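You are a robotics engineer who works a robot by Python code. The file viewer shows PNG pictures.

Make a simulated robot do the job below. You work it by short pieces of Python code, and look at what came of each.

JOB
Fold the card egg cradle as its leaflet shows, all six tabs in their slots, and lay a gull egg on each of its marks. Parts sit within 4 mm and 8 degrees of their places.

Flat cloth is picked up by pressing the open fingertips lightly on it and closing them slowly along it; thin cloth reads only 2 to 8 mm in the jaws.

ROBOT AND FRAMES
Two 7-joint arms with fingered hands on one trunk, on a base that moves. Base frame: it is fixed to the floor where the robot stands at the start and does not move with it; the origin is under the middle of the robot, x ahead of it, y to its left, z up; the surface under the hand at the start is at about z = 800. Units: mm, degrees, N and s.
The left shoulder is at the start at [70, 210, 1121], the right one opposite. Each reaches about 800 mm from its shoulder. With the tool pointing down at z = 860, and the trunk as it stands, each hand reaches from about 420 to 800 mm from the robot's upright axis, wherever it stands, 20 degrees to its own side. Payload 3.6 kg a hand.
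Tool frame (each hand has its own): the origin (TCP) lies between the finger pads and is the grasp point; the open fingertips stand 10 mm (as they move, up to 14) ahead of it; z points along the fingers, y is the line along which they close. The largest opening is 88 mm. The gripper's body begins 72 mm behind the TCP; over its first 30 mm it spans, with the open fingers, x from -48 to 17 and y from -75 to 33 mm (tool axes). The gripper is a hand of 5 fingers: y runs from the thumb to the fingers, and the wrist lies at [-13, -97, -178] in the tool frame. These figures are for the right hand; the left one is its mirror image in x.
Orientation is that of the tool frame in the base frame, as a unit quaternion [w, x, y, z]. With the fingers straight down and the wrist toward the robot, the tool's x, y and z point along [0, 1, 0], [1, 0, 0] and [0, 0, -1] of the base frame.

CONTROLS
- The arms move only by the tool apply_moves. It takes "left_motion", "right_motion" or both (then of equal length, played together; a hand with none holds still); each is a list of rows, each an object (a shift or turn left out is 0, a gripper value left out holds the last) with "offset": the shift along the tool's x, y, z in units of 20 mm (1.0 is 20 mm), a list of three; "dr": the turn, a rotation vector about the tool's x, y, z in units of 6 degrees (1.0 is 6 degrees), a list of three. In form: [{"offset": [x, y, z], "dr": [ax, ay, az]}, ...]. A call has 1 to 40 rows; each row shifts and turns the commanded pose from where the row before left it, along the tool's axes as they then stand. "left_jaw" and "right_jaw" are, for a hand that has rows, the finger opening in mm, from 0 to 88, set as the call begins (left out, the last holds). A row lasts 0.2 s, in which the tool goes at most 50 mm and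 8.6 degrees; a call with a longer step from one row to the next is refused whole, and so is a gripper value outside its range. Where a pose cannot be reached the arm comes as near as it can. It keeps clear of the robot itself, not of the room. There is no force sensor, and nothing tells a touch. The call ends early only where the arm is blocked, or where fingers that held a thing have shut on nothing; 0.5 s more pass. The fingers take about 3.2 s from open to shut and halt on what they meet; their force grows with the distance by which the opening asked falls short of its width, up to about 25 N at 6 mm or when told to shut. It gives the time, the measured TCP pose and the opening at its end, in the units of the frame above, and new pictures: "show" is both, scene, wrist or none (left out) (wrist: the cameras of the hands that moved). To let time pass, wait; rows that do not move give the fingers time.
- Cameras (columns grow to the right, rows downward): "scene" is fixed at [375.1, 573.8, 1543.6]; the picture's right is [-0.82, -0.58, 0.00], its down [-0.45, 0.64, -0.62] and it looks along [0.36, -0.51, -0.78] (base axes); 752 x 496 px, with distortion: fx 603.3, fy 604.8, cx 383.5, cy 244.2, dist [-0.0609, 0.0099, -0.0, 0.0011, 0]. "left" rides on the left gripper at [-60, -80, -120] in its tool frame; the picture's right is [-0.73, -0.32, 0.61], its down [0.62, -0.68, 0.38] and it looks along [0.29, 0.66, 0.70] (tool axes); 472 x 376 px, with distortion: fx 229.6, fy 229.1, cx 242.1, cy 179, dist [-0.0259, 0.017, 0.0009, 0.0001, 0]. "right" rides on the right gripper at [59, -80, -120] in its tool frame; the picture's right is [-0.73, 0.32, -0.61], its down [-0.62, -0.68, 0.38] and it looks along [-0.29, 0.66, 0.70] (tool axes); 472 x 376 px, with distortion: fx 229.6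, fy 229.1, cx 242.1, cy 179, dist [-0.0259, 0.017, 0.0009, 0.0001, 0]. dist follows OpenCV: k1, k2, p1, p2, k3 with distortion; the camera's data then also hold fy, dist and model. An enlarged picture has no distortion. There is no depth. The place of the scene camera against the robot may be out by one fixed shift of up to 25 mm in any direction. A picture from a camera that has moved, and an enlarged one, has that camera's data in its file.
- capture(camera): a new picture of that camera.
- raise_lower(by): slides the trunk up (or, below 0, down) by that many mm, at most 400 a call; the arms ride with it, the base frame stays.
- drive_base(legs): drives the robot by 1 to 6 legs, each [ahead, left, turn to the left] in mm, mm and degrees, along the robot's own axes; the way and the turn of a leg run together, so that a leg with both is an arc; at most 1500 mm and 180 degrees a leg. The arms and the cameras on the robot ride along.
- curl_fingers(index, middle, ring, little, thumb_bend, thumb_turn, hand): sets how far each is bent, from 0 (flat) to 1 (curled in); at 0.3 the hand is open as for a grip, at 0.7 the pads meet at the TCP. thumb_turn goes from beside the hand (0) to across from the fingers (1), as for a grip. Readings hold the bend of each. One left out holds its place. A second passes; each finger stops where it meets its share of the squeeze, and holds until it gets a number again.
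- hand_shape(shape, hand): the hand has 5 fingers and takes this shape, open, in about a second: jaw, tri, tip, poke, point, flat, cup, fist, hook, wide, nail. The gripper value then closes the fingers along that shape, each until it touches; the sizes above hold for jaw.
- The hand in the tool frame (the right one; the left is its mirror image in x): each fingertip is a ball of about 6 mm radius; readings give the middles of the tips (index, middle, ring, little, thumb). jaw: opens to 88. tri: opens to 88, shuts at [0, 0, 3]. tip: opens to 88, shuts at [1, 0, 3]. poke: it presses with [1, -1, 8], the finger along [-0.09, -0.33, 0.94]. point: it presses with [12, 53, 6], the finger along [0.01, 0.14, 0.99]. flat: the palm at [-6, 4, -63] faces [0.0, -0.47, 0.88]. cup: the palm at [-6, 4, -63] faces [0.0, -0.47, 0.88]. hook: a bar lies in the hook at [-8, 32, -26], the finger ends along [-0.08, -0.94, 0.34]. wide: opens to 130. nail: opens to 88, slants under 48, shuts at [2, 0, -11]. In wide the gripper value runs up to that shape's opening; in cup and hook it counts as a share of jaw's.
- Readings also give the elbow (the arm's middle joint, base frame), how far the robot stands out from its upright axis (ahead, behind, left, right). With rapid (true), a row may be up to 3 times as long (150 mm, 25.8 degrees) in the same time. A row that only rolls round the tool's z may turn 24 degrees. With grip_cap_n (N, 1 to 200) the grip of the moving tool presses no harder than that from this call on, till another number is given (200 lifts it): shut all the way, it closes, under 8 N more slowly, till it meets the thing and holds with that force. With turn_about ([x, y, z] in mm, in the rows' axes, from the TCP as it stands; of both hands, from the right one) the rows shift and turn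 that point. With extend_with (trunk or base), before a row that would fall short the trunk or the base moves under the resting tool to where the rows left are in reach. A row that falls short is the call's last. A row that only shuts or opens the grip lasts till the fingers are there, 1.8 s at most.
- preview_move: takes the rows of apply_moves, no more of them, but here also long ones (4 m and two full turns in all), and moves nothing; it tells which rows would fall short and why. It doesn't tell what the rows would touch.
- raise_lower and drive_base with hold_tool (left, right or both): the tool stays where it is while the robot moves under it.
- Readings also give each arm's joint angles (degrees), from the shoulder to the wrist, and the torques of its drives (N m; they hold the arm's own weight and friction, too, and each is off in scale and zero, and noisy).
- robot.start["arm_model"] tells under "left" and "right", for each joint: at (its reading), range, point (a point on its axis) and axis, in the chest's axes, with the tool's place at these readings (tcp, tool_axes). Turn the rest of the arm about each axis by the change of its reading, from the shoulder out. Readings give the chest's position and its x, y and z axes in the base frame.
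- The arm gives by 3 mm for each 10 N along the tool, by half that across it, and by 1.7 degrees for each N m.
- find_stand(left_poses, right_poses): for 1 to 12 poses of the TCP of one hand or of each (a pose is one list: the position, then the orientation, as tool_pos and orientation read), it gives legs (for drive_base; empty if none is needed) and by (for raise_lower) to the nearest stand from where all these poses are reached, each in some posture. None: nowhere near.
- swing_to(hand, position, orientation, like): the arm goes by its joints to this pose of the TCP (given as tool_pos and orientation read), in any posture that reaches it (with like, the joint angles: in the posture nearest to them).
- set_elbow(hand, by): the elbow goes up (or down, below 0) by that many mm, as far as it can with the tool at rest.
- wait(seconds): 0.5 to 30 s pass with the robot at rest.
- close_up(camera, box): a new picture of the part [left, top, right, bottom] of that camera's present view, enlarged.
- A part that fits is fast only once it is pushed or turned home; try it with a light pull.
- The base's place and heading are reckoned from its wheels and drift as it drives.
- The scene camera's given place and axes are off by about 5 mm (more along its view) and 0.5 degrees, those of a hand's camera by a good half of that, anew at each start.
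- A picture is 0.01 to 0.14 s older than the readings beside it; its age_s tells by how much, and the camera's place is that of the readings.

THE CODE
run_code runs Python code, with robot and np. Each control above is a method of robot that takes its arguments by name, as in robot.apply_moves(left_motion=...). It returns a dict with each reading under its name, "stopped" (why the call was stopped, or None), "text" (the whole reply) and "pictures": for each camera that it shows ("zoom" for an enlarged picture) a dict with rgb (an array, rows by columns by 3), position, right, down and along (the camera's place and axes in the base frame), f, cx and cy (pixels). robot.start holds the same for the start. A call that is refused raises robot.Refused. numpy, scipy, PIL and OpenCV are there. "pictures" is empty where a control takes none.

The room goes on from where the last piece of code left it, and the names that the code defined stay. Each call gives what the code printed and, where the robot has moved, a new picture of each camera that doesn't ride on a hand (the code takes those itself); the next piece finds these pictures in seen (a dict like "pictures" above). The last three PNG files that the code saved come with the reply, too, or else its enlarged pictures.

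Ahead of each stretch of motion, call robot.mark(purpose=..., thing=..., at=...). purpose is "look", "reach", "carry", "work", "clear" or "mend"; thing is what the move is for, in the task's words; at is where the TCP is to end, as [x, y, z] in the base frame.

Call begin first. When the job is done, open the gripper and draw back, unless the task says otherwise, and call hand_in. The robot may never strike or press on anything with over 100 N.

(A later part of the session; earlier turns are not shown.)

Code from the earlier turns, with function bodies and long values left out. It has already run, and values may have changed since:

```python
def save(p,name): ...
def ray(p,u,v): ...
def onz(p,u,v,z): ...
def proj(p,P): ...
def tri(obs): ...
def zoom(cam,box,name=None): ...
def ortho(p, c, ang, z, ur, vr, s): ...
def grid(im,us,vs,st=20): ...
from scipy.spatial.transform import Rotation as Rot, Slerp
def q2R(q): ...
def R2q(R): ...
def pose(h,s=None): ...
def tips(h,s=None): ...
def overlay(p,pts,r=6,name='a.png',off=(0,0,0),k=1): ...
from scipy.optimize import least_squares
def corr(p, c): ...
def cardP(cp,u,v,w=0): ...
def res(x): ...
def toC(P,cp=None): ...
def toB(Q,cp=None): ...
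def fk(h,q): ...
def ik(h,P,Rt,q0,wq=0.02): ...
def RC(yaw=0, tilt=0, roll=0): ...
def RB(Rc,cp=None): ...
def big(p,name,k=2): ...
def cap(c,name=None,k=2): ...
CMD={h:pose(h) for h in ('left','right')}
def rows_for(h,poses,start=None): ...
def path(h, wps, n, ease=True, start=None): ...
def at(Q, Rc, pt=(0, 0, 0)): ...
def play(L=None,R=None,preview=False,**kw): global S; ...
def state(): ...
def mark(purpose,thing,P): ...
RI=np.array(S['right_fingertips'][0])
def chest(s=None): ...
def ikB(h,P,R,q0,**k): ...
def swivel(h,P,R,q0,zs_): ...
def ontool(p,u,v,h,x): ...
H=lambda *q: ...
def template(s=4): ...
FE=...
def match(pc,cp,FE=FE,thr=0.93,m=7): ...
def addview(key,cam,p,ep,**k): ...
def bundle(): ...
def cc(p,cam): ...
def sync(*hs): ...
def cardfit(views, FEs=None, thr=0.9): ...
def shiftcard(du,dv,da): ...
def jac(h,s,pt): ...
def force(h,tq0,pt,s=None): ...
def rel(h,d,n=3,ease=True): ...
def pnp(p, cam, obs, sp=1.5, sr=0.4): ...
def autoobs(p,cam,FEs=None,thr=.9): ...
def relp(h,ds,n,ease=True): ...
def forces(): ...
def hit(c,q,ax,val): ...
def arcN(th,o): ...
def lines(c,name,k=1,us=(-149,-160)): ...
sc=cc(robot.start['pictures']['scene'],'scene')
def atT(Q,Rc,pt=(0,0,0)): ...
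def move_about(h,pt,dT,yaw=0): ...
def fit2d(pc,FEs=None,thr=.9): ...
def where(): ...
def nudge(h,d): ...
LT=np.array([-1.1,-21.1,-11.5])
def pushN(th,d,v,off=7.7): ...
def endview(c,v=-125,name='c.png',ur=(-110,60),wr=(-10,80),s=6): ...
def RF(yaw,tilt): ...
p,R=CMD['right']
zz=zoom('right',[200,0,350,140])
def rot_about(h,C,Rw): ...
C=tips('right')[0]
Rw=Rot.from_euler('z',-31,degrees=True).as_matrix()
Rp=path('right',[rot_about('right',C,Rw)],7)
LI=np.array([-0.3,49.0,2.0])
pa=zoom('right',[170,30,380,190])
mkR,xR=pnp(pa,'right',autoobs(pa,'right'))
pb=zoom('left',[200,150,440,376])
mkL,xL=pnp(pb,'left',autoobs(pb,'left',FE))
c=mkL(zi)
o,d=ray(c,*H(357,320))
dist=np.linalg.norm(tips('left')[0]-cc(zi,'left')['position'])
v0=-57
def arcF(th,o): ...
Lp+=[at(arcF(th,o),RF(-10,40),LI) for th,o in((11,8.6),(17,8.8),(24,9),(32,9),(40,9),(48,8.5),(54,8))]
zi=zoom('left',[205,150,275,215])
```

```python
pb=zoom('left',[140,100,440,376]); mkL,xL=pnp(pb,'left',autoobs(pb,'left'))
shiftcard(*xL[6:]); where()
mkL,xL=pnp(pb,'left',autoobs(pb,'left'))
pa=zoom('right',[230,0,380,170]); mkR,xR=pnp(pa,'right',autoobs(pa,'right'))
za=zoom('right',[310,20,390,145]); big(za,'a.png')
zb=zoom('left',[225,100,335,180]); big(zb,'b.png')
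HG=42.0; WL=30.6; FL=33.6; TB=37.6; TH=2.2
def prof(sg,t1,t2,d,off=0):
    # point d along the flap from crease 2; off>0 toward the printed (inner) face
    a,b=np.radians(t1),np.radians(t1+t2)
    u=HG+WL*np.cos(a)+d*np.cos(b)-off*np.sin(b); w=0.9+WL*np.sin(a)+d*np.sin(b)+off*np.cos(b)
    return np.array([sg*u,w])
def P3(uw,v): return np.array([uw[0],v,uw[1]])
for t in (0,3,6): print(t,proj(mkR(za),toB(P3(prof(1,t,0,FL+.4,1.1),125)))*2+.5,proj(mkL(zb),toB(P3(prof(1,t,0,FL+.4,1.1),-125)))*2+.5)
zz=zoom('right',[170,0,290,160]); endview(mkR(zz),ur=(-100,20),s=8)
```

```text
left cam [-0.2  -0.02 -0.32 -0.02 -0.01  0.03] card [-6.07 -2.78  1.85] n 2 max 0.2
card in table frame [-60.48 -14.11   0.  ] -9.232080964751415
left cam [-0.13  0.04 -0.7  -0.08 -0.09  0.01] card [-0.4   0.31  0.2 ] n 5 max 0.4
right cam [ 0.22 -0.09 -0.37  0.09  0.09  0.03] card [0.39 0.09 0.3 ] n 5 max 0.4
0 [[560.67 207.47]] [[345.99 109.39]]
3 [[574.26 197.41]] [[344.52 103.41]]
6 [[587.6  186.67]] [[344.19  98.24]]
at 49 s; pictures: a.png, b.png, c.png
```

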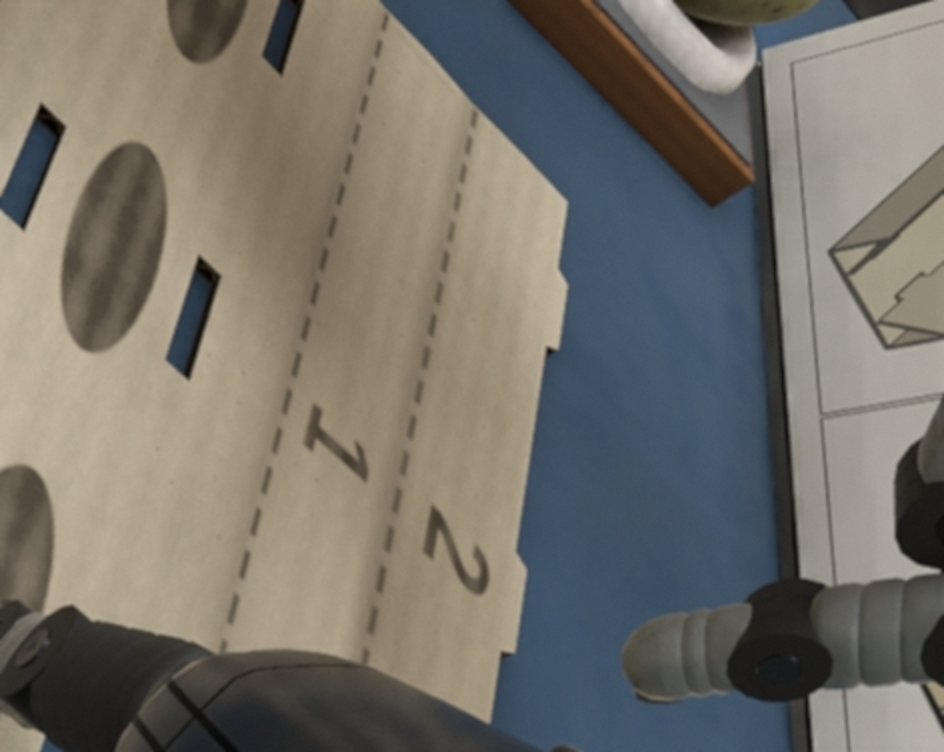

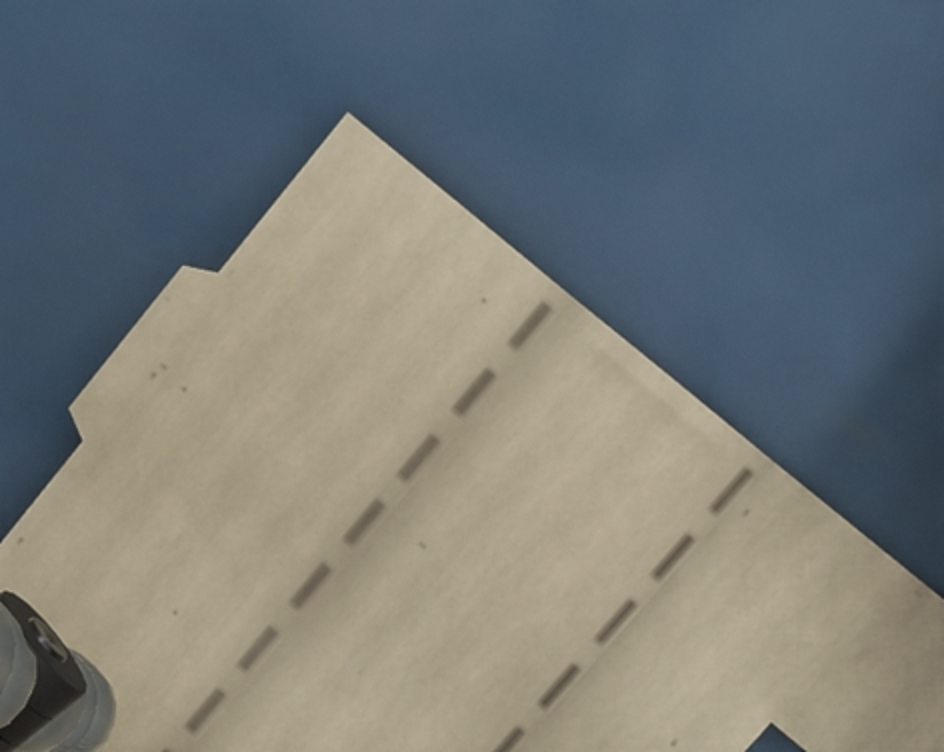

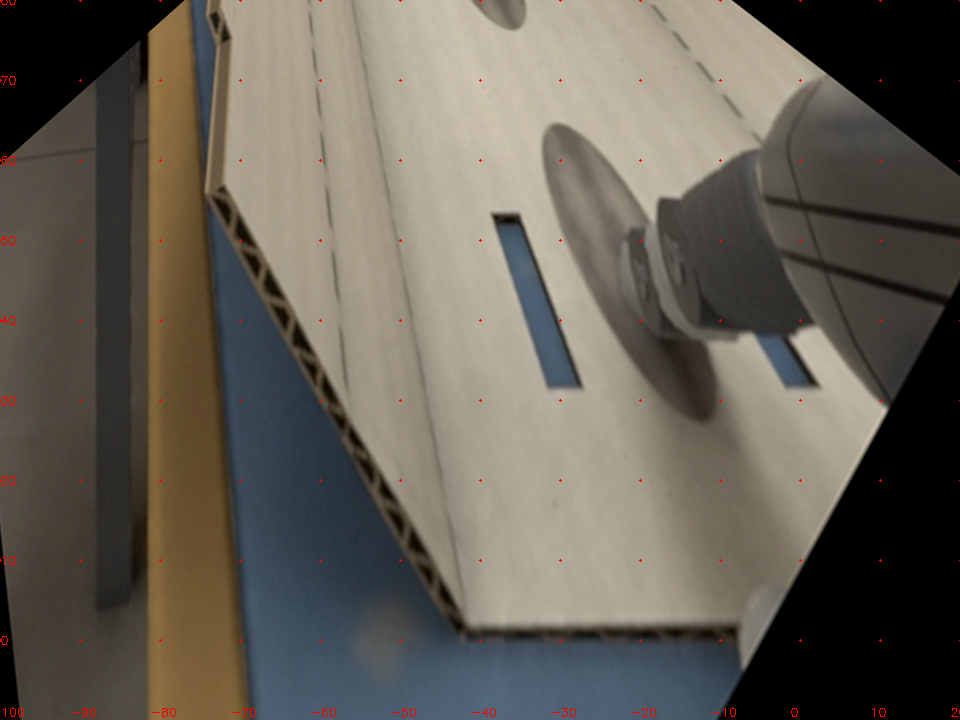

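```python
mark('work','far wall of the card',at([-85,-92,35],RC(84,15),RI)[0])
S=robot.curl_fingers(index=0.02,hand='right'); state()
def innerN(th,d=55,v=-92,off=7.1):
    t=np.radians(th); return [-42-d*np.cos(t)+off*np.sin(t),v,1+d*np.sin(t)+off*np.cos(t)]
Rr_=RC(84,15)
Rp=path('right',[at([0,-88,22],RC(80,15),RI),at([-35,-91,56],Rr_,RI),at(innerN(70),Rr_,RI),at(innerN(60),Rr_,RI)],7,ease=False)
Rp+=[at(innerN(t),Rr_,RI) for t in (54,48,42,36,32)]
LI=np.array([-1.3,21.2,-10.5])
Lp=path('left',[at([112,-62,55],RF(-10,28),LI),at([122,-65,42],RF(-10,24),LI)],12)
play(Lp,Rp,left_jaw=30)
pl=cap('left','a.png'); pr=cap('right','b.png')
zz=zoom('right',[200,40,400,240]); endview(cc(zz,'right'),ur=(-110,110),s=4)
```

```text
left tcp [ 46.52 -45.68  84.6 ] err [ 0.    1.26 -0.44] rot [ 0.05  0.35 -0.07] w 80.5
   idx [ 79.55 -55.89  52.91] [-1.1, 46.8, 2.8] thb [  7.37 -36.07 116.19] [-0.5, -51.2, 1.2]
   q [85.7, 11.1, -104.0, 79.8, 94.4, -71.5, 48.3] tq [15.13, -0.38, 4.96, 0.0, 0.01, 0.11, 0.0]
right tcp [   0.54 -174.42    3.7 ] err [-0.04  2.53  1.13] rot [-0.37 -0.19  0.28] w 43.5
   idx [  5.64 -86.49   6.7 ] [11.4, 83.8, -24.8] thb [  -8.32 -141.06   18.54] [14.9, 26.4, -22.2]
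   q [76.3, 52.5, -111.5, 116.7, 65.2, -43.4, 1.7] tq [6.51, 1.08, 1.47, 2.07, 0.41, -0.78, -0.11]
left tcp [ 99.69 -61.28  40.2 ] err [ 0.83 -1.24 -0.61] rot [-0.02  0.19 -0.02] w 30.2
   idx [122.47 -65.46  42.  ] [-0.6, 20.5, -10.9] thb [ 85.2  -59.42  59.77] [-1.8, -21.2, -12.0]
   q [82.6, 8.0, -107.8, 76.2, 77.6, -58.9, 55.7] tq [15.03, -0.38, 4.39, 0.58, -0.23, 0.23, 0.1]
right tcp [ -84.2  -172.36   38.1 ] err [-1.29  1.32 -0.52] rot [ 0.24 -0.23  0.09] w 39.2
   idx [-85.13 -89.94  35.34] [9.6, 79.7, -18.9] thb [ -95.79 -139.66   52.51] [14.9, 26.4, -22.2]
   q [76.6, 56.7, -112.4, 135.3, 54.6, -51.4, 12.6] tq [7.31, 1.23, 3.83, 2.9, 0.0, 0.3, 0.13]
at 53 s; pictures: scene, a.png, b.png, c.png
```

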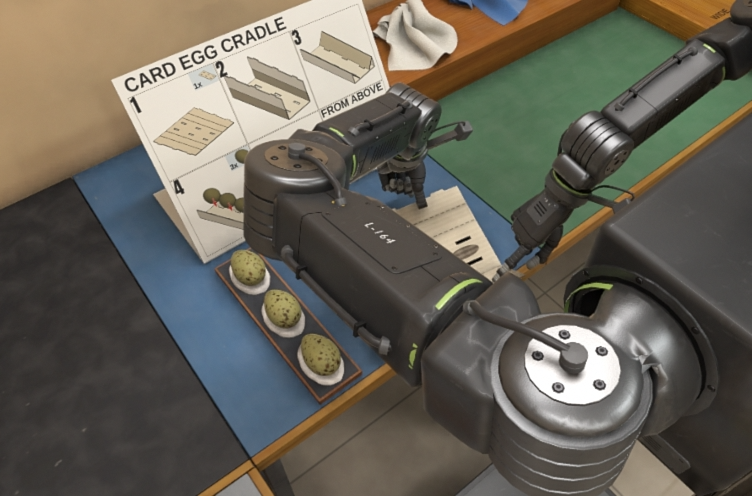

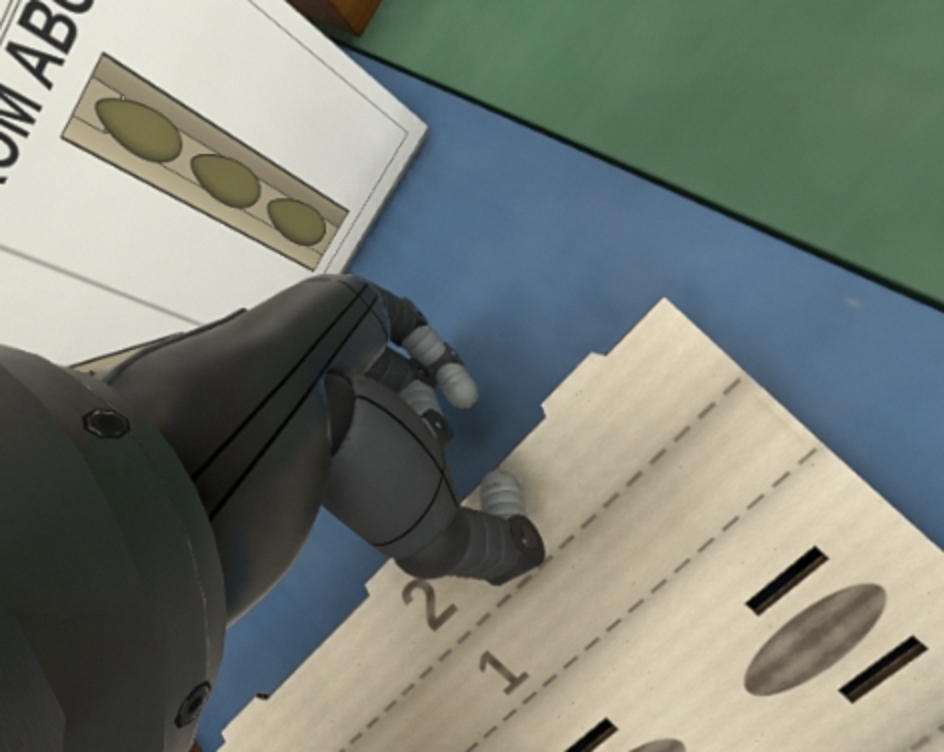

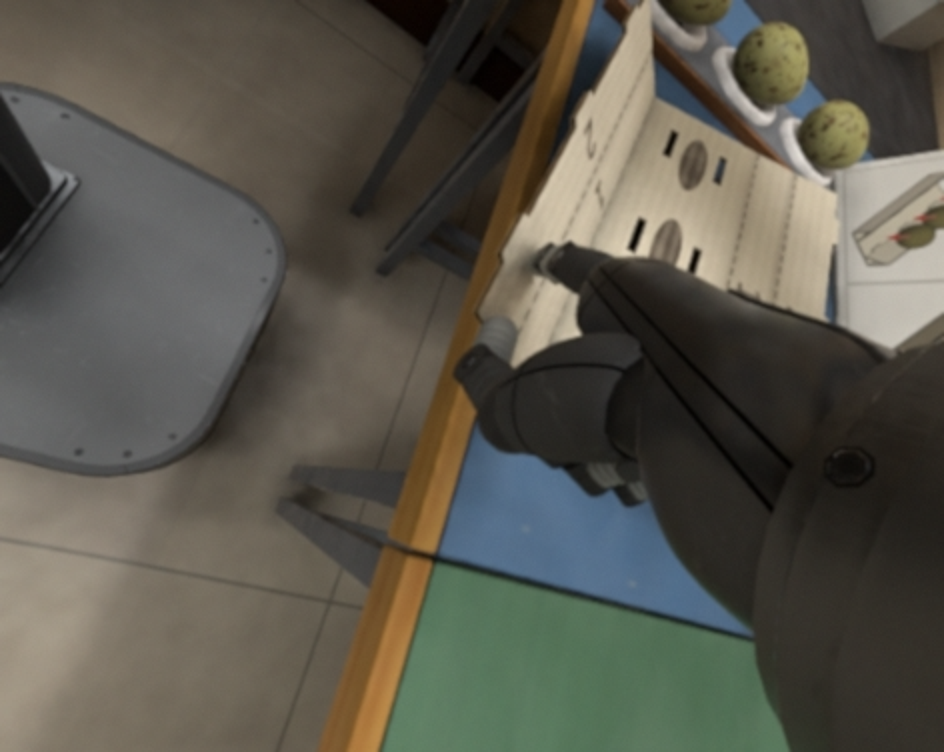

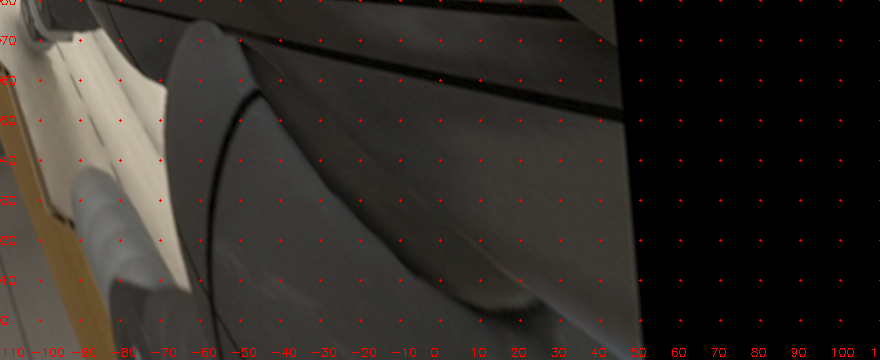

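```python
ps=zoom('scene',[390,160,520,290],'a.png')
X,e=tri([(cc(pl,'left'),*H(665,297)),(sc,457,186)]); print('far right corner',toC(X),e)
X,e=tri([(cc(pl,'left'),*H(816,640)),(sc,467,250.5)]); print('mark',toC(X),e)
def f(x):
    def M(u,v):
        t=np.radians(x[3]); Q=np.array([-42+(u+42)*np.cos(t)-2*np.sin(t),v,2*np.cos(t)+(u+42)*np.sin(t)])
        return toB(Rot.from_euler('z',x[2],degrees=True).apply(Q)+[x[0],x[1],0])
    r=[]
    for c,uv,q in [(cc(pl,'left'),(106.6,-125),(665,297)),(cc(pl,'left'),(0,-80),(816,640)),(cc(pl,'left'),(19,-88),(787,581)),(cc(pl,'left'),(-19,-88),(882,671)),(cc(pl,'left'),(110.6,-11),(365,584)),(cc(pr,'right'),(0,80),(693,165)),(cc(pr,'right'),(106.6,125),(836,194)),(cc(pr,'right'),(-19,0),(638,235))]:
        r+=list(proj(c,M(*uv))[0]-H(*q))
    f.M=M; return r
s=least_squares(f,[0,0,0,15]); print(s.x,s.fun); f(s.x); print('edge',toC(f.M(106.4,-60)))
```

```text
far right corner [  91.38 -132.92   51.54] [0.1, 0.1]
mark [ -7.01 -89.22  17.97] [1.4, 1.4]
[-3.03 -6.63  1.01 24.6 ] [-4.1  -1.58 -1.01  2.54  0.47  3.3  -0.03 -1.51  9.57 -6.95  1.71 -4.16  8.68 -9.69  1.34 -1.13]
edge [ 90.11 -64.99  63.6 ]
at 53 s; pictures: a.png
```

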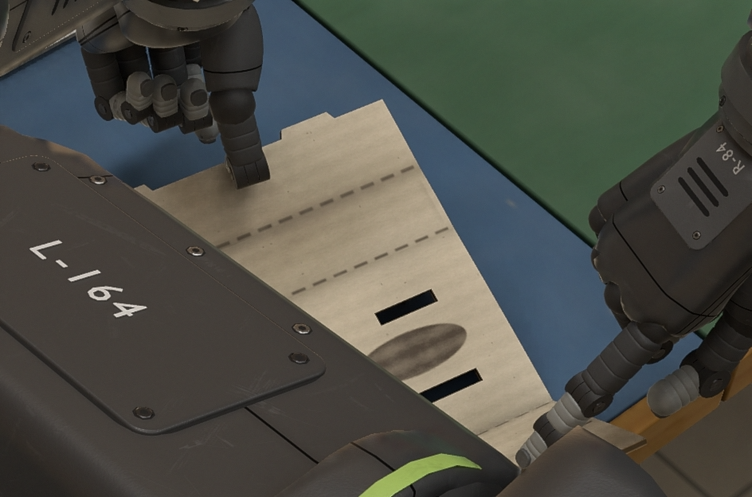

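```python
def f(x):
    def M(u,v):
        t=np.radians(x[3]); t2=np.radians(x[3]+x[4]); a=min(u,42)+42; b=max(u-42,0)
        Q=np.array([-42+a*np.cos(t)+b*np.cos(t2)-2*np.sin(t),v,2*np.cos(t)+a*np.sin(t)+b*np.sin(t2)])
        return toB(Rot.from_euler('z',x[2],degrees=True).apply(Q)+[x[0],x[1],0])
    r=[]
    for c,uv,q in [(cc(pl,'left'),(106.6,-125),H(665,297)),(cc(pl,'left'),(0,-80),H(816,640)),(cc(pl,'left'),(19,-88),H(787,581)),(cc(pl,'left'),(-19,-88),H(882,671)),(cc(pl,'left'),(110.6,11),H(365,584)),(cc(pr,'right'),(0,80),H(693,165)),(cc(pr,'right'),(106.6,125),H(836,194)),(cc(pr,'right'),(-19,0),H(638,235)),(cc(ps,'scene'),(106.6,-125),(382,99)),(cc(ps,'scene'),(19,-88),(406,307))]:
        r+=list((proj(c,M(*uv))[0]-q)*((M(*uv)-c['position'])@c['along'])/c['f'])
    f.M=M; return r
s=least_squares(f,[0,0,0,15,0]); print(s.x,s.fun); f(s.x); print('edge',toC(f.M(106.4,-60)))
```

```text
[-4.09 -7.1  -0.58 17.53  3.88] [-0.44 -0.52 -0.62  0.21 -0.19 -0.41  1.02 -0.02  0.02 -0.11 -0.05 -0.41  0.67  0.25 -0.3  -0.23 -0.21  0.38  0.2   0.38]
edge [ 92.75 -68.09  50.72]
at 53 s; pictures: none, as the robot has not moved
```

```python
Lp=path('left',[at([100,-70,38],RF(-10,24),LI),at([83,-72,37],RF(-10,24),LI)],5)
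Lp+=path('left',[at([79,-72,35],RF(-10,24),LI)],10,start=Lp[-1])
Rr_=RC(82,15)
Rp=[CMD['right']]*5+path('right',[at([-72,-91,48],RC(84,15),RI),at([-40,-96,45],Rr_,RI),at([-17,-100,22],Rr_,RI),at([-14,-104,1],Rr_,RI)],10)
mark('work','far wall of the card',Lp[-1][0])
play(Lp,Rp)
S=robot.curl_fingers(index=0.25,hand='right'); state(); forces()
shiftcard(-4,-7,-.6)
pl=cap('left','a.png'); pr=cap('right','b.png')
pa=zoom('right',[230,0,380,170]); mkR,xR=pnp(pa,'right',autoobs(pa,'right'))
```

```text
left tcp [ 55.13 -68.65  31.9 ] err [-0.74 -1.61 -1.91] rot [0.24 0.21 0.07] w 31.8
   idx [ 79.87 -74.    32.27] [-1.3, 23.0, -10.5] thb [ 40.72 -66.77  51.54] [-1.8, -21.2, -12.0]
   q [83.3, 10.2, -110.6, 87.2, 72.7, -58.6, 66.2] tq [16.37, -1.42, 6.23, 0.55, -0.19, 0.26, 0.05]
right tcp [ -15.94 -180.81    6.4 ] err [-1.06  4.89  2.95] rot [-1.55 -0.45 -0.12] w 41.7
   idx [-14.07 -95.29   9.13] [9.7, 82.0, -22.5] thb [ -26.64 -148.22   21.74] [14.9, 26.4, -22.2]
   q [76.6, 55.0, -112.6, 119.8, 64.7, -42.2, -1.0] tq [5.27, 1.49, 0.97, 0.02, -0.2, -1.01, 0.01]
left tcp [ 55.39 -68.74  32.1 ] err [-0.47 -1.7  -1.71] rot [0.24 0.21 0.07] w 30.0
   idx [ 78.68 -73.15  33.78] [-0.7, 21.0, -11.1] thb [ 40.99 -66.86  51.74] [-1.8, -21.2, -12.0]
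   q [83.4, 10.2, -110.6, 87.2, 72.7, -58.6, 66.2] tq [16.77, -1.48, 6.33, 0.61, -0.16, 0.33, 0.07]
right tcp [ -15.9  -182.91    6.8 ] err [-1.02  2.79  3.35] rot [-1.55 -0.45 -0.12] w 42.6
   idx [-14.7  -96.29  10.73] [10.5, 82.7, -23.9] thb [ -26.6  -150.32   22.14] [14.9, 26.4, -22.2]
   q [76.6, 55.1, -112.6, 119.8, 64.9, -42.1, -1.2] tq [6.67, 1.28, 1.0, 0.15, -0.21, -0.85, 0.1]
force on left [ -0.43   1.56 -10.86] right [ 0.02 -2.7  12.81]
right cam [ 0.02  0.23  0.1  -0.08 -0.    0.02] card [-8.07  6.47  0.52] n 1 max 0.0
at 58 s; pictures: scene, a.png, b.png
```

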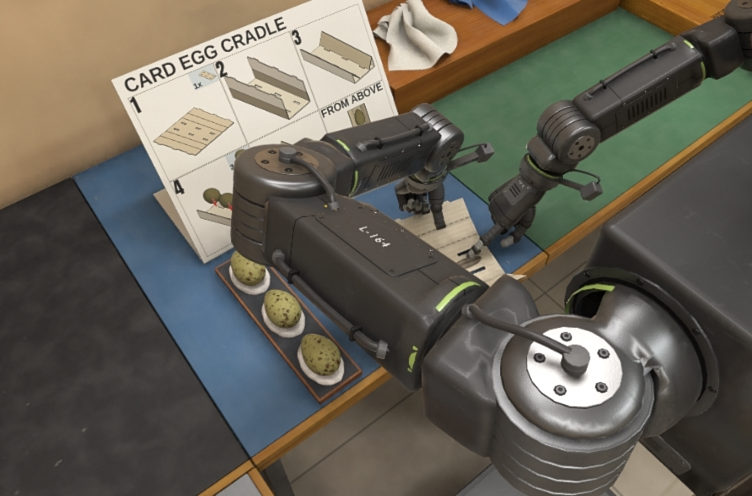

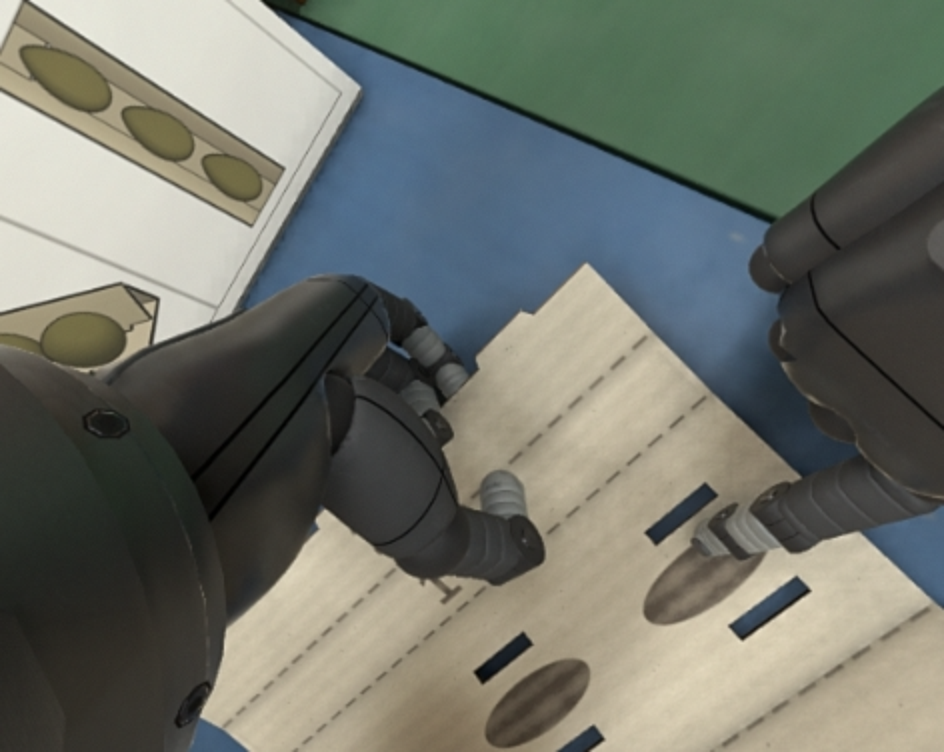

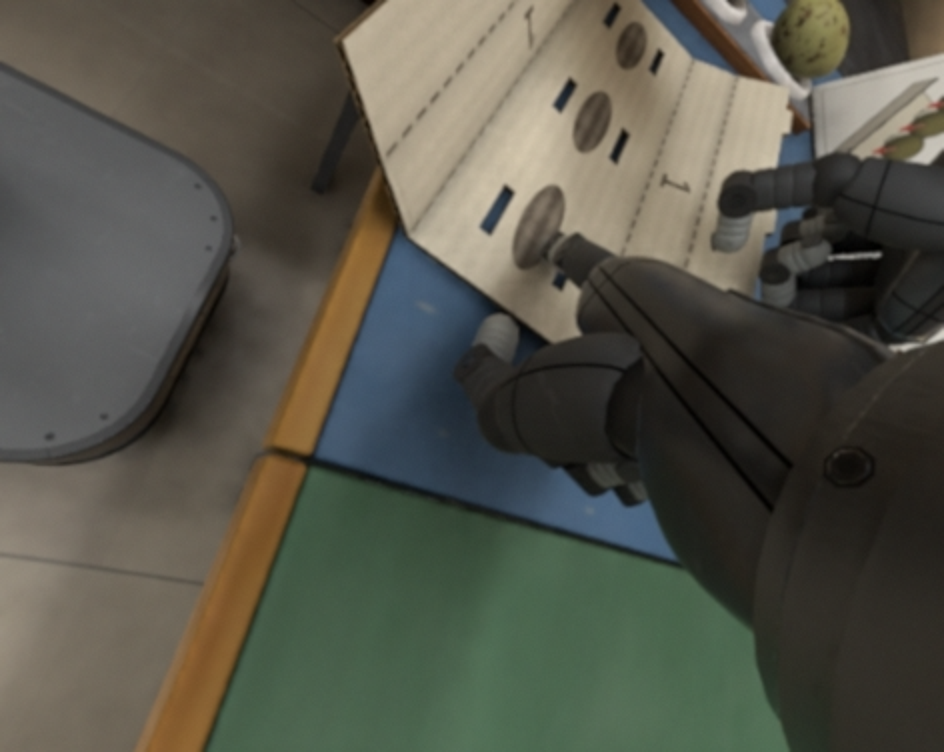

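```python
def model(x,pt):
    # x: du,dv,dw,yaw,rock,pitch,t1n,t2n,t1f,t2f ; pt: (s, v, off) with s the flat distance from the centre line
    s,v,off=pt; sg=1 if s>0 else -1; a=abs(s); t1,t2=(x[8],x[9]) if sg>0 else (x[6],x[7])
    if a<=HG: uw=np.array([s,.9+off])
    elif a<=HG+WL: uw=prof(sg,t1,0,a-HG-WL,off)
    else: uw=prof(sg,t1,t2,a-HG-WL,off)
    return toB(Rot.from_euler('zyx',[x[3],-x[4],x[5]],degrees=True).apply(P3(uw,v))+x[:3])
def fitmodel(obs,x0,sd=(20,20,5,10,10,10,40,40,40,40)):
    x0=np.array(x0,float)
    def f(x):
        r=[]
        for c,pt,q in obs:
            P=model(x,pt); r+=list((proj(c,P)[0]-q)*((P-c['position'])@c['along'])/c['f']/.4)
        return np.r_[r,(x-x0)/sd]
    s=least_squares(f,x0); print('fit',s.x,'max res mm',.4*np.abs(s.fun[:-10]).max()); return s.x
cl,cr=cc(pl,'left'),cc(pr,'right'); o=1.1
obs=[(cl,(106.4,-125,o),H(587,263)),(cl,(19,-88,o),H(681,514)),(cl,(-19,-88,o),H(770,608)),(cl,(19,0,o),H(503,657)),(cl,(0,0,o),H(537,703)),(cl,(73.6,-123,o),H(647,338)),(cl,(43,-123,o),H(706,398)),(cl,(-43,-123,o),H(930,608)),(cl,(110.4,-77,o),H(475,358)),
(cr,(106.4,125,o),H(787,87)),(cr,(0,80,o),H(631,45)),(cr,(0,0,o),H(592,121)),(cr,(-19,-88,o),H(498,209)),(cr,(-19,0,o),H(565,94)),(cr,(19,0,o),H(620,146)),(cr,(-106.4,-125,o),H(342,42)),(cr,(-73.6,-123,o),H(388,153)),(cr,(73.6,123,o),H(737,78)),(cr,(43,123,o),H(692,62))]
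x=fitmodel(obs,[-10,0,0,0,0,0,55,3,35,5]); print('edge',toC(model(x,(106.2,-66,0)))); state()
zi=zoom('left',[200,160,275,225]); big(zi,'a.png')
ps=zoom('scene',[400,180,550,300],'b.png')
```

```text
fit [-11.08   3.2    1.46  -2.75   3.31  -0.17  54.99  -4.33  23.22   7.49] max res mm 1.6500338536574888
edge [ 82.76 -67.37  37.27]
left tcp [ 60.04 -61.12  32.1 ] err [-0.45 -1.71 -1.71] rot [0.24 0.21 0.07] w 30.0
   idx [ 83.37 -65.28  33.78] [-0.7, 21.0, -11.1] thb [ 45.62 -59.38  51.74] [-1.8, -21.2, -12.0]
   q [83.4, 10.2, -110.6, 87.2, 72.7, -58.6, 66.2] tq [16.77, -1.48, 6.33, 0.61, -0.16, 0.33, 0.07]
right tcp [ -10.06 -176.03    6.8 ] err [-1.05  2.78  3.35] rot [-1.55 -0.45 -0.12] w 42.6
   idx [ -9.76 -89.39  10.73] [10.5, 82.7, -23.9] thb [ -21.1  -143.55   22.14] [14.9, 26.4, -22.2]
   q [76.6, 55.1, -112.6, 119.8, 64.9, -42.1, -1.2] tq [6.67, 1.28, 1.0, 0.15, -0.21, -0.85, 0.1]
at 58 s; pictures: a.png, b.png
```

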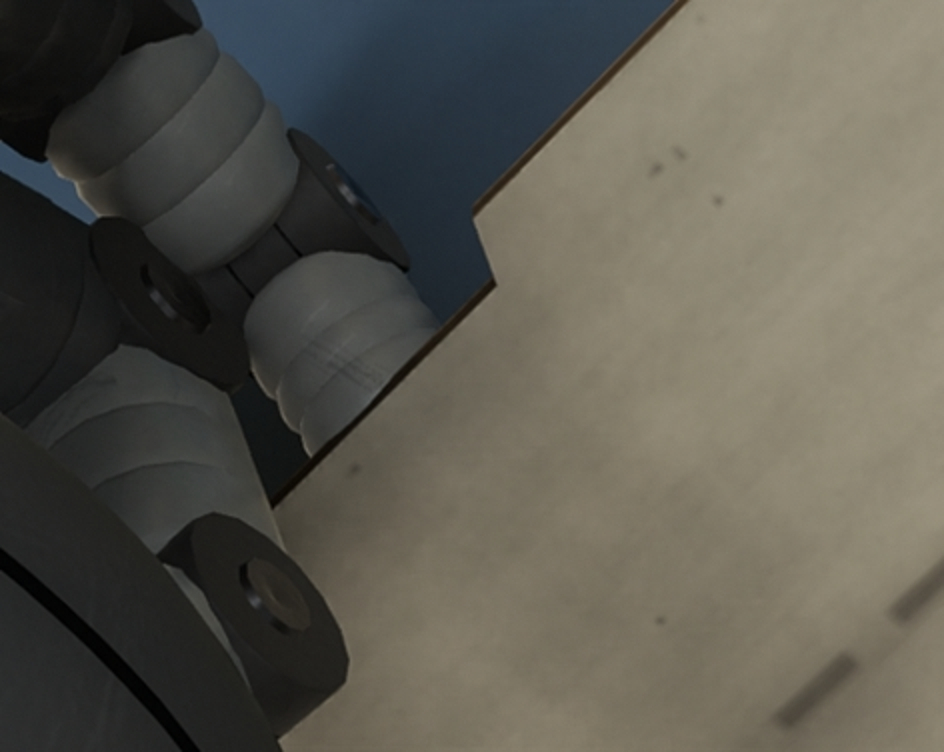

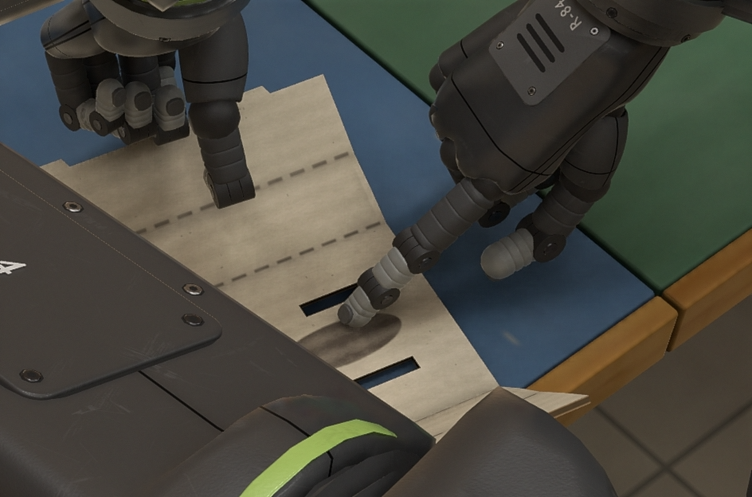

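```python
shiftcard(x[0],x[1],x[3]); where()
nudge('left',[.3,-1.3,-.5]); print(toC(CMD['left'][0]+CMD['left'][1]@LI))
def polF(a,r,v): return [42+r*np.cos(np.radians(a)),v,1+r*np.sin(np.radians(a))]
Lp=[at(polF(a,r,-64),RF(-9,t),LI) for a,r,t in((34,62,24),(41,59,24),(51,57,24),(62,56,23),(74,55.5,22),(86,55,21),(98,55,20),(109,55,19),(117,55,18),(120,55,18))]
mark('work','far wall of the card',Lp[-1][0])
play(Lp); forces()
pl=cap('left','a.png'); pr=cap('right','b.png')
pa=zoom('right',[200,0,380,170]); mkR,xR=pnp(pa,'right',autoobs(pa,'right'))
```

```text
card in table frame [-75.92 -15.34   0.  ] -12.582772194442011
[ 98.17 -64.    34.5 ]
left tcp [ -6.42 -59.15  46.9 ] err [2.05 0.25 1.85] rot [-0.55 -0.16 -0.11] w 30.0
   idx [ 15.63 -63.    51.19] [-0.8, 20.1, -10.7] thb [-23.06 -57.6   64.72] [-1.8, -21.2, -12.0]
   q [85.9, 16.6, -113.6, 112.9, 54.9, -63.6, 87.5] tq [9.0, -0.89, 2.46, 3.02, 0.81, 0.06, -0.05]
right tcp [  10.54 -178.56    5.  ] err [-0.26  3.13  1.55] rot [-1.29 -0.44 -0.34] w 40.8
   idx [  4.36 -93.58   5.35] [12.4, 81.8, -20.4] thb [  -2.14 -146.64   20.22] [14.9, 26.4, -22.2]
   q [76.5, 54.8, -112.7, 119.7, 64.7, -42.4, -1.1] tq [7.17, 2.37, 2.15, -0.62, -0.5, -0.85, 0.15]
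force on left [ 7.21  0.74 -0.07] right [-1.84 -1.33 11.19]
right cam [ 0.13 -0.05 -0.02  0.01  0.03  0.01] card [-2.78 -3.67 -0.74] n 1 max 0.0
at 60 s; pictures: scene, a.png, b.png
```

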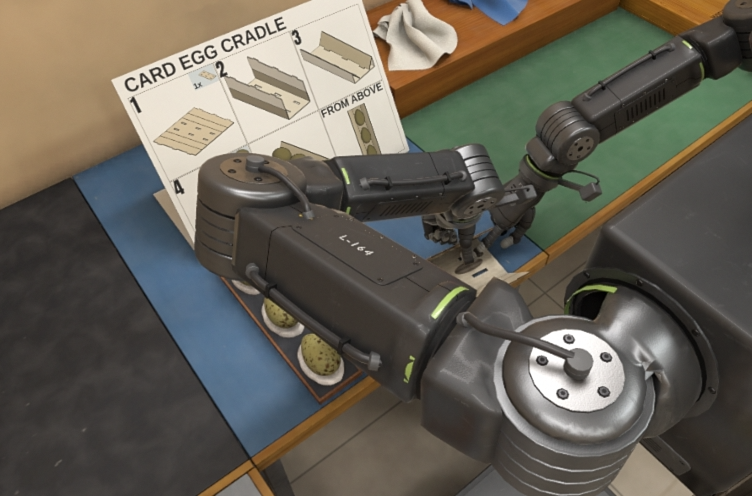

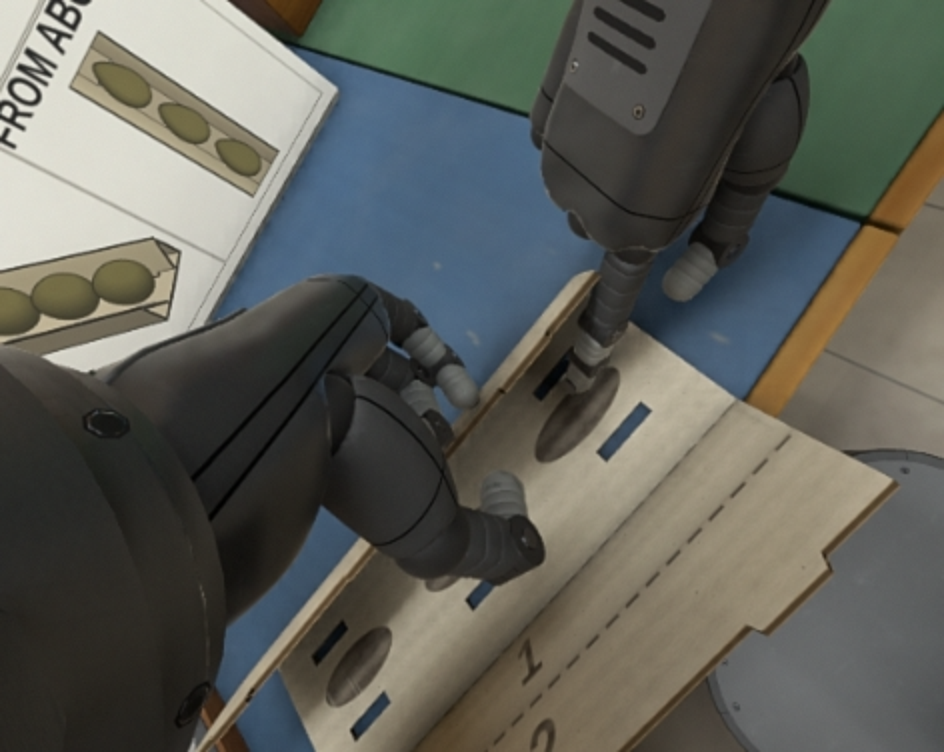

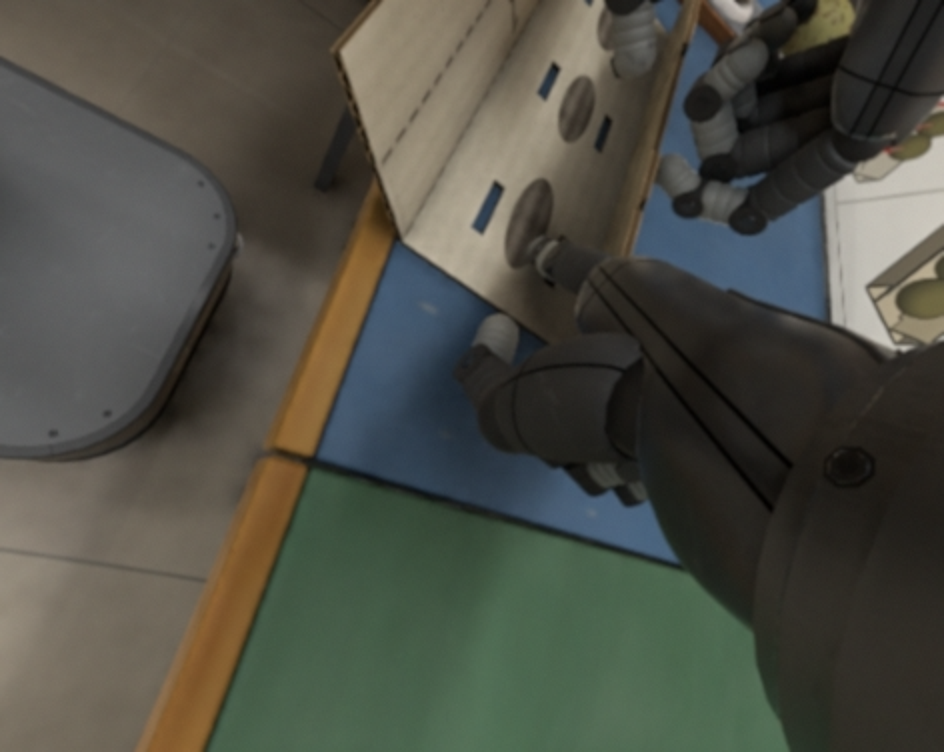

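```python
cl,cr=cc(pl,'left'),cc(pr,'right')
obs=[(cl,(106.2,-125,o),H(599,274)),(cl,(-19,-88,o),H(624,431)),(cl,(-19,88,o),H(370,715)),(cl,(19,88,o),H(329,643)),(cl,(0,80,o),H(359,668)),(cl,(-106.4,-125,o),H(893,481)),(cl,(-73.6,-123,o),H(790,436)),(cl,(110.2,77,o),H(277,668)),
(cr,(0,0,o),H(576,109)),(cr,(-19,-88,o),H(488,208)),(cr,(-19,0,o),H(548,81)),(cr,(19,0,o),H(603,134)),(cr,(-106.4,-125,o),H(338,51)),(cr,(-73.6,-123,o),H(384,161)),(cr,(106.2,-13,0),H(683,54)),(cr,(106.2,-101,0),H(641,210))]
x=fitmodel(obs,[-3,-3,0,0,0,0,52,3,118,8],sd=(20,20,.5,10,1,1,40,40,40,4))
big(zoom('right',[290,40,390,140]),'a.png'); big(zoom('left',[205,110,340,240]),'b.png')
FREE=[([47.6,85.1,-25.0,122.4,78.1,-80.5,34.9],[6.48,5.98,4.88,-0.19,-0.32,0.38,0.06]),([46.9,85.1,-24.5,122.4,78.0,-80.4,34.9],[7.07,5.61,4.81,-0.54,-0.29,0.35,0.0]),
([100.2,-12.5,-139.8,120.8,38.5,-81.0,154.2],[11.85,0.87,2.77,0.9,-0.3,-0.54,0.11]),([93.2,-2.8,-143.7,120.1,14.8,-73.9,139.2],[11.22,0.29,2.81,1.23,-0.49,-0.4,0.05]),
([79.8,14.8,-126.0,118.8,10.7,-74.8,113.5],[12.15,-0.54,3.92,1.93,-0.58,-0.17,0.04]),([88.0,16.9,-123.3,117.5,24.8,-64.3,104.9],[13.23,0.08,4.45,1.04,-0.52,-0.08,0.03]),
([57.9,30.3,-122.8,130.8,-29.3,-66.9,92.5],[7.99,0.37,2.93,3.84,-0.74,0.05,0.08]),([72.7,12.8,-104.1,93.8,37.5,-62.1,77.5],[13.58,-1.7,4.7,1.16,-0.49,0.16,0.12]),
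([73.2,18.1,-105.9,97.3,36.3,-59.7,77.7],[13.61,-1.16,4.81,1.49,-0.42,0.09,0.06]),([85.7,11.1,-104.0,79.8,94.4,-71.5,48.3],[15.45,-0.36,5.0,0.16,0.06,0.05,0.01]),([82.6,8.0,-107.8,76.2,77.6,-58.9,55.7],[15.03,-0.38,4.39,0.58,-0.23,0.23,0.1])]
def gfeat(h,q):
    q=np.array(q,float); G=np.zeros((7,4))
    f=lambda q:(lambda p,R,pts:np.array([pts[3][2],pts[5][2],(p+R@[0,-30,-90])[2],R[2,0]*100]))(*fk(h,q))
    for i in range(7):
        d=np.zeros(7); d[i]=.1; G[i]=(f(q+d)-f(q-d))/np.radians(.2)/1000
    return np.hstack([G,np.eye(7)])
WT=1/np.array([.3,.3,.2,.2,.06,.06,.04])
def gfit():
    global GM
    A=np.vstack([gfeat('left',q)*WT[:,None] for q,_ in FREE]); b=np.concatenate([np.array(t)*WT for _,t in FREE])
    GM=np.linalg.lstsq(A,b,rcond=None)[0]; print(GM,((A@GM-b).reshape(-1,7)/WT).std(0))
gfit()
def Fh(h,pt,q=None,tq=None):
    s=dict(S)
    if q is not None: s[h+'_joint angles']=q; s[h+'_joint torques']=tq
    g=GM.copy()
    if h=='right': g[4:]=np.array([12.41,-0.28,5.08,0.84,0.26,0.17,0.16])-gfeat(h,[82.3,40.9,-107.0,92.5,99.2,-51.1,-44.3])[:,:4]@g[:4]
    return force(h,gfeat(h,s[h+'_joint angles'])@g,pt,s)
def forces(): print('F left',Fh('left',[0,0,0]),'F right',Fh('right',RI))
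forces()
print('near 57',Fh('left',LT,[64.6,22.5,-111.3,126.4,1.4,-75.2,89.1],[12.69,-0.44,5.5,1.99,-1.23,-0.42,-0.04]),'near 121',Fh('left',LT,[68.2,19.0,-105.4,116.4,16.3,-73.5,86.8],[12.66,-0.85,4.9,1.48,-0.95,0.08,0.05]),'far 25',Fh('left',LI,[83.4,10.2,-110.6,87.2,72.7,-58.6,66.2],[16.6,-1.45,6.3,0.6,-0.16,0.3,0.07]))
```

```text
fit [-11.85  -1.68  -1.03   4.53   2.66  -0.78  55.89  -1.83  89.18  54.09] max res mm 7.7523870944586095
[23.48  8.74  6.87  0.44  1.13 -0.31 -0.52  0.26 -0.1   0.    0.04] [0.45 0.37 0.16 0.19 0.04 0.04 0.04]
F left [ 5.84 -0.33  4.16] F right [-2.89  1.41  7.73]
near 57 [-3.34 -1.46 -2.37] near 121 [-2.87  0.75  0.91] far 25 [ 0.76 -0.04 -5.16]
at 60 s; pictures: a.png, b.png
```

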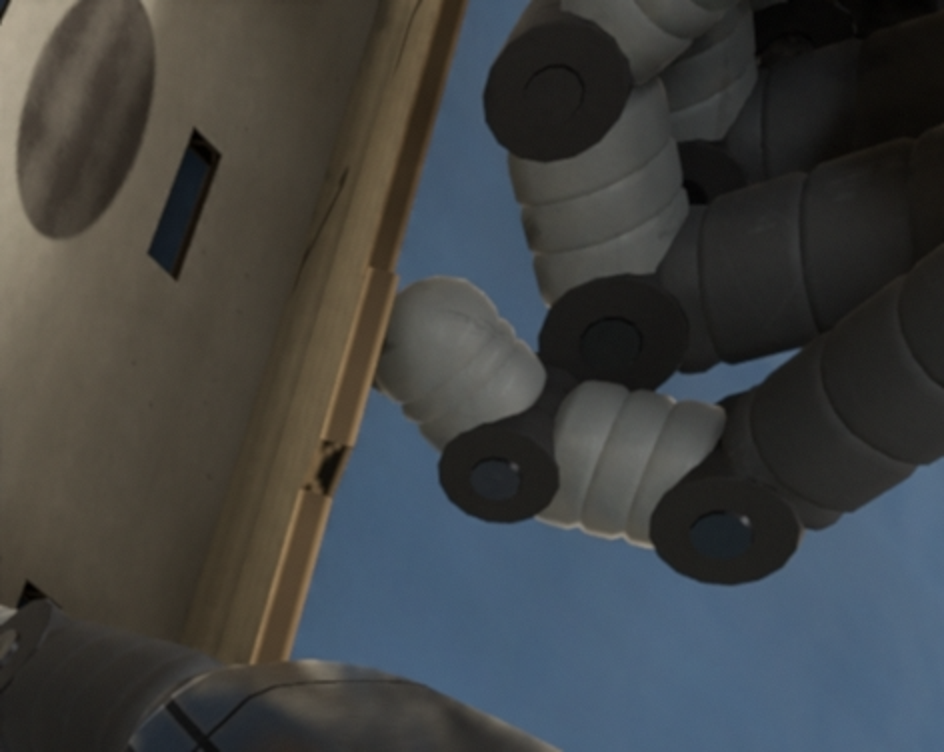

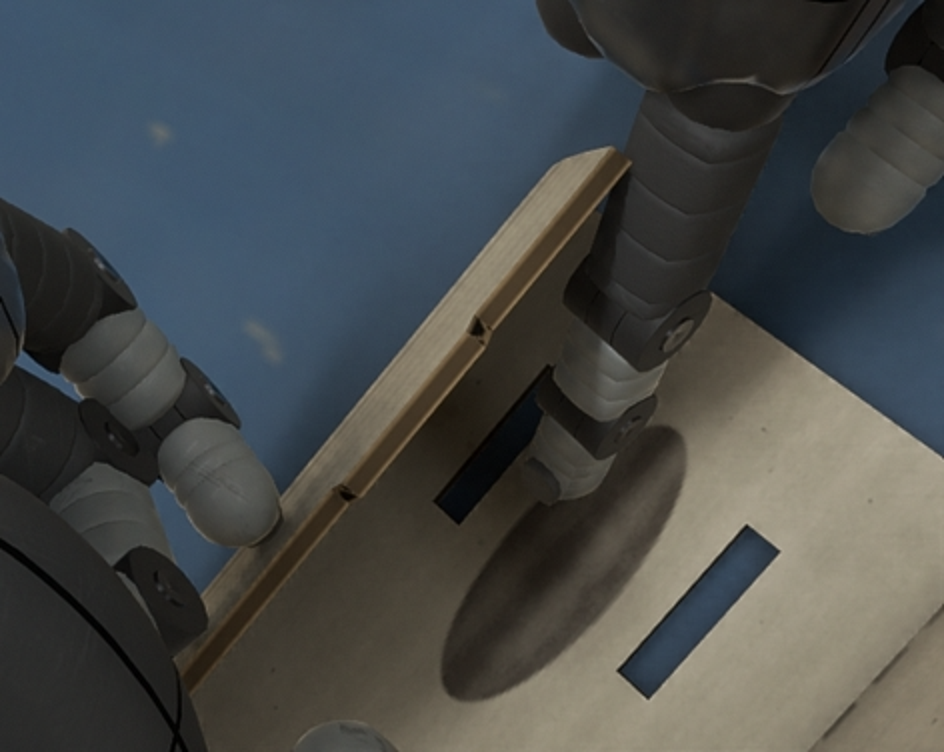

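```python
shiftcard(-2.5,-3.4,0)
Lp=path('left',[at([38,-60,58],RF(-9,16),LI),at([60,-58,63],RF(-9,12),LI),at([42,-52,84],RF(-9,0))],7)
mark('clear','far wall of the card',Lp[-1][0])
play(Lp)
S=robot.hand_shape(shape='tri',hand='left'); print(S['left_fingertips']); FREE.append((S['left_joint angles'],S['left_joint torques']))
Rp=path('right',[move_about('right',RI,[84,8,0],5)],15)
Lp=path('left',[atT([-62,-52,92],RC(-18,-12))],15)
mark('reach','near flap of the card',Lp[-1][0])
play(Lp,Rp,left_jaw=0); forces(); print(S['left_fingertips']); FREE.append((S['left_joint angles'],S['left_joint torques']))
pl=cap('left','a.png'); pr=cap('right','b.png')
```

```text
left tcp [ 42.6  -50.49  83.9 ] err [ 0.6   1.51 -0.1 ] rot [-0.2   0.16  0.44] w 30.2
   idx [ 62.91 -55.52  94.37] [-1.6, 20.9, -10.4] thb [ 21.34 -48.81  95.82] [-1.8, -21.2, -12.0]
   q [88.9, 17.7, -114.1, 117.0, 37.2, -67.5, 95.3] tq [13.29, 0.24, 4.72, 1.14, -0.58, -0.08, 0.1]
right tcp [  11.98 -173.92    4.5 ] err [-1.32  4.37  1.05] rot [-1.15 -0.34 -0.13] w 40.7
   idx [  5.27 -89.68   6.72] [13.2, 80.5, -22.2] thb [  -0.55 -141.91   19.66] [14.9, 26.4, -22.2]
   q [76.5, 54.7, -112.7, 119.5, 64.8, -42.4, -1.0] tq [7.03, 1.56, 1.26, -0.44, -0.3, -1.12, 0.08]
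[[-6.9, 47.4, 2.9], [8.3, 44.1, 3.0], [21.7, -6.1, -45.9], [31.7, -7.4, -51.9], [-1.2, -49.9, 0.3]]
left tcp [ 23.02 -29.31  91.4 ] err [-1.06  0.04 -0.6 ] rot [-0.01 -0.05  0.27] w 14.4
   idx [ 66.26 -41.76  96.22] [-8.1, 44.3, 4.5] thb [ 18.55 -29.57  87.19] [-0.7, -5.2, 3.2]
   q [85.9, 22.2, -117.8, 127.4, 17.6, -78.0, 106.7] tq [11.79, -0.92, 4.08, 1.42, -0.64, -0.15, 0.08]
right tcp [  97.95 -149.01    7.1 ] err [-2.69  2.53  3.65] rot [-1.24 -0.12 -0.57] w 36.5
   idx [ 72.97 -70.48   6.52] [23.7, 76.8, -18.2] thb [  82.55 -118.33   22.39] [14.9, 26.4, -22.2]
   q [78.4, 44.9, -109.1, 98.5, 88.2, -43.2, -26.9] tq [8.52, 1.31, 1.9, -1.95, -0.99, -0.3, 0.17]
F left [-0.31  0.23  0.57] F right [-4.79 -0.89 11.64]
[[-8.1, 44.3, 4.5], [6.3, 3.6, 3.8], [21.3, -5.7, -46.1], [31.7, -7.4, -51.9], [-0.7, -5.2, 3.2]]
at 68 s; pictures: scene, a.png, b.png
```

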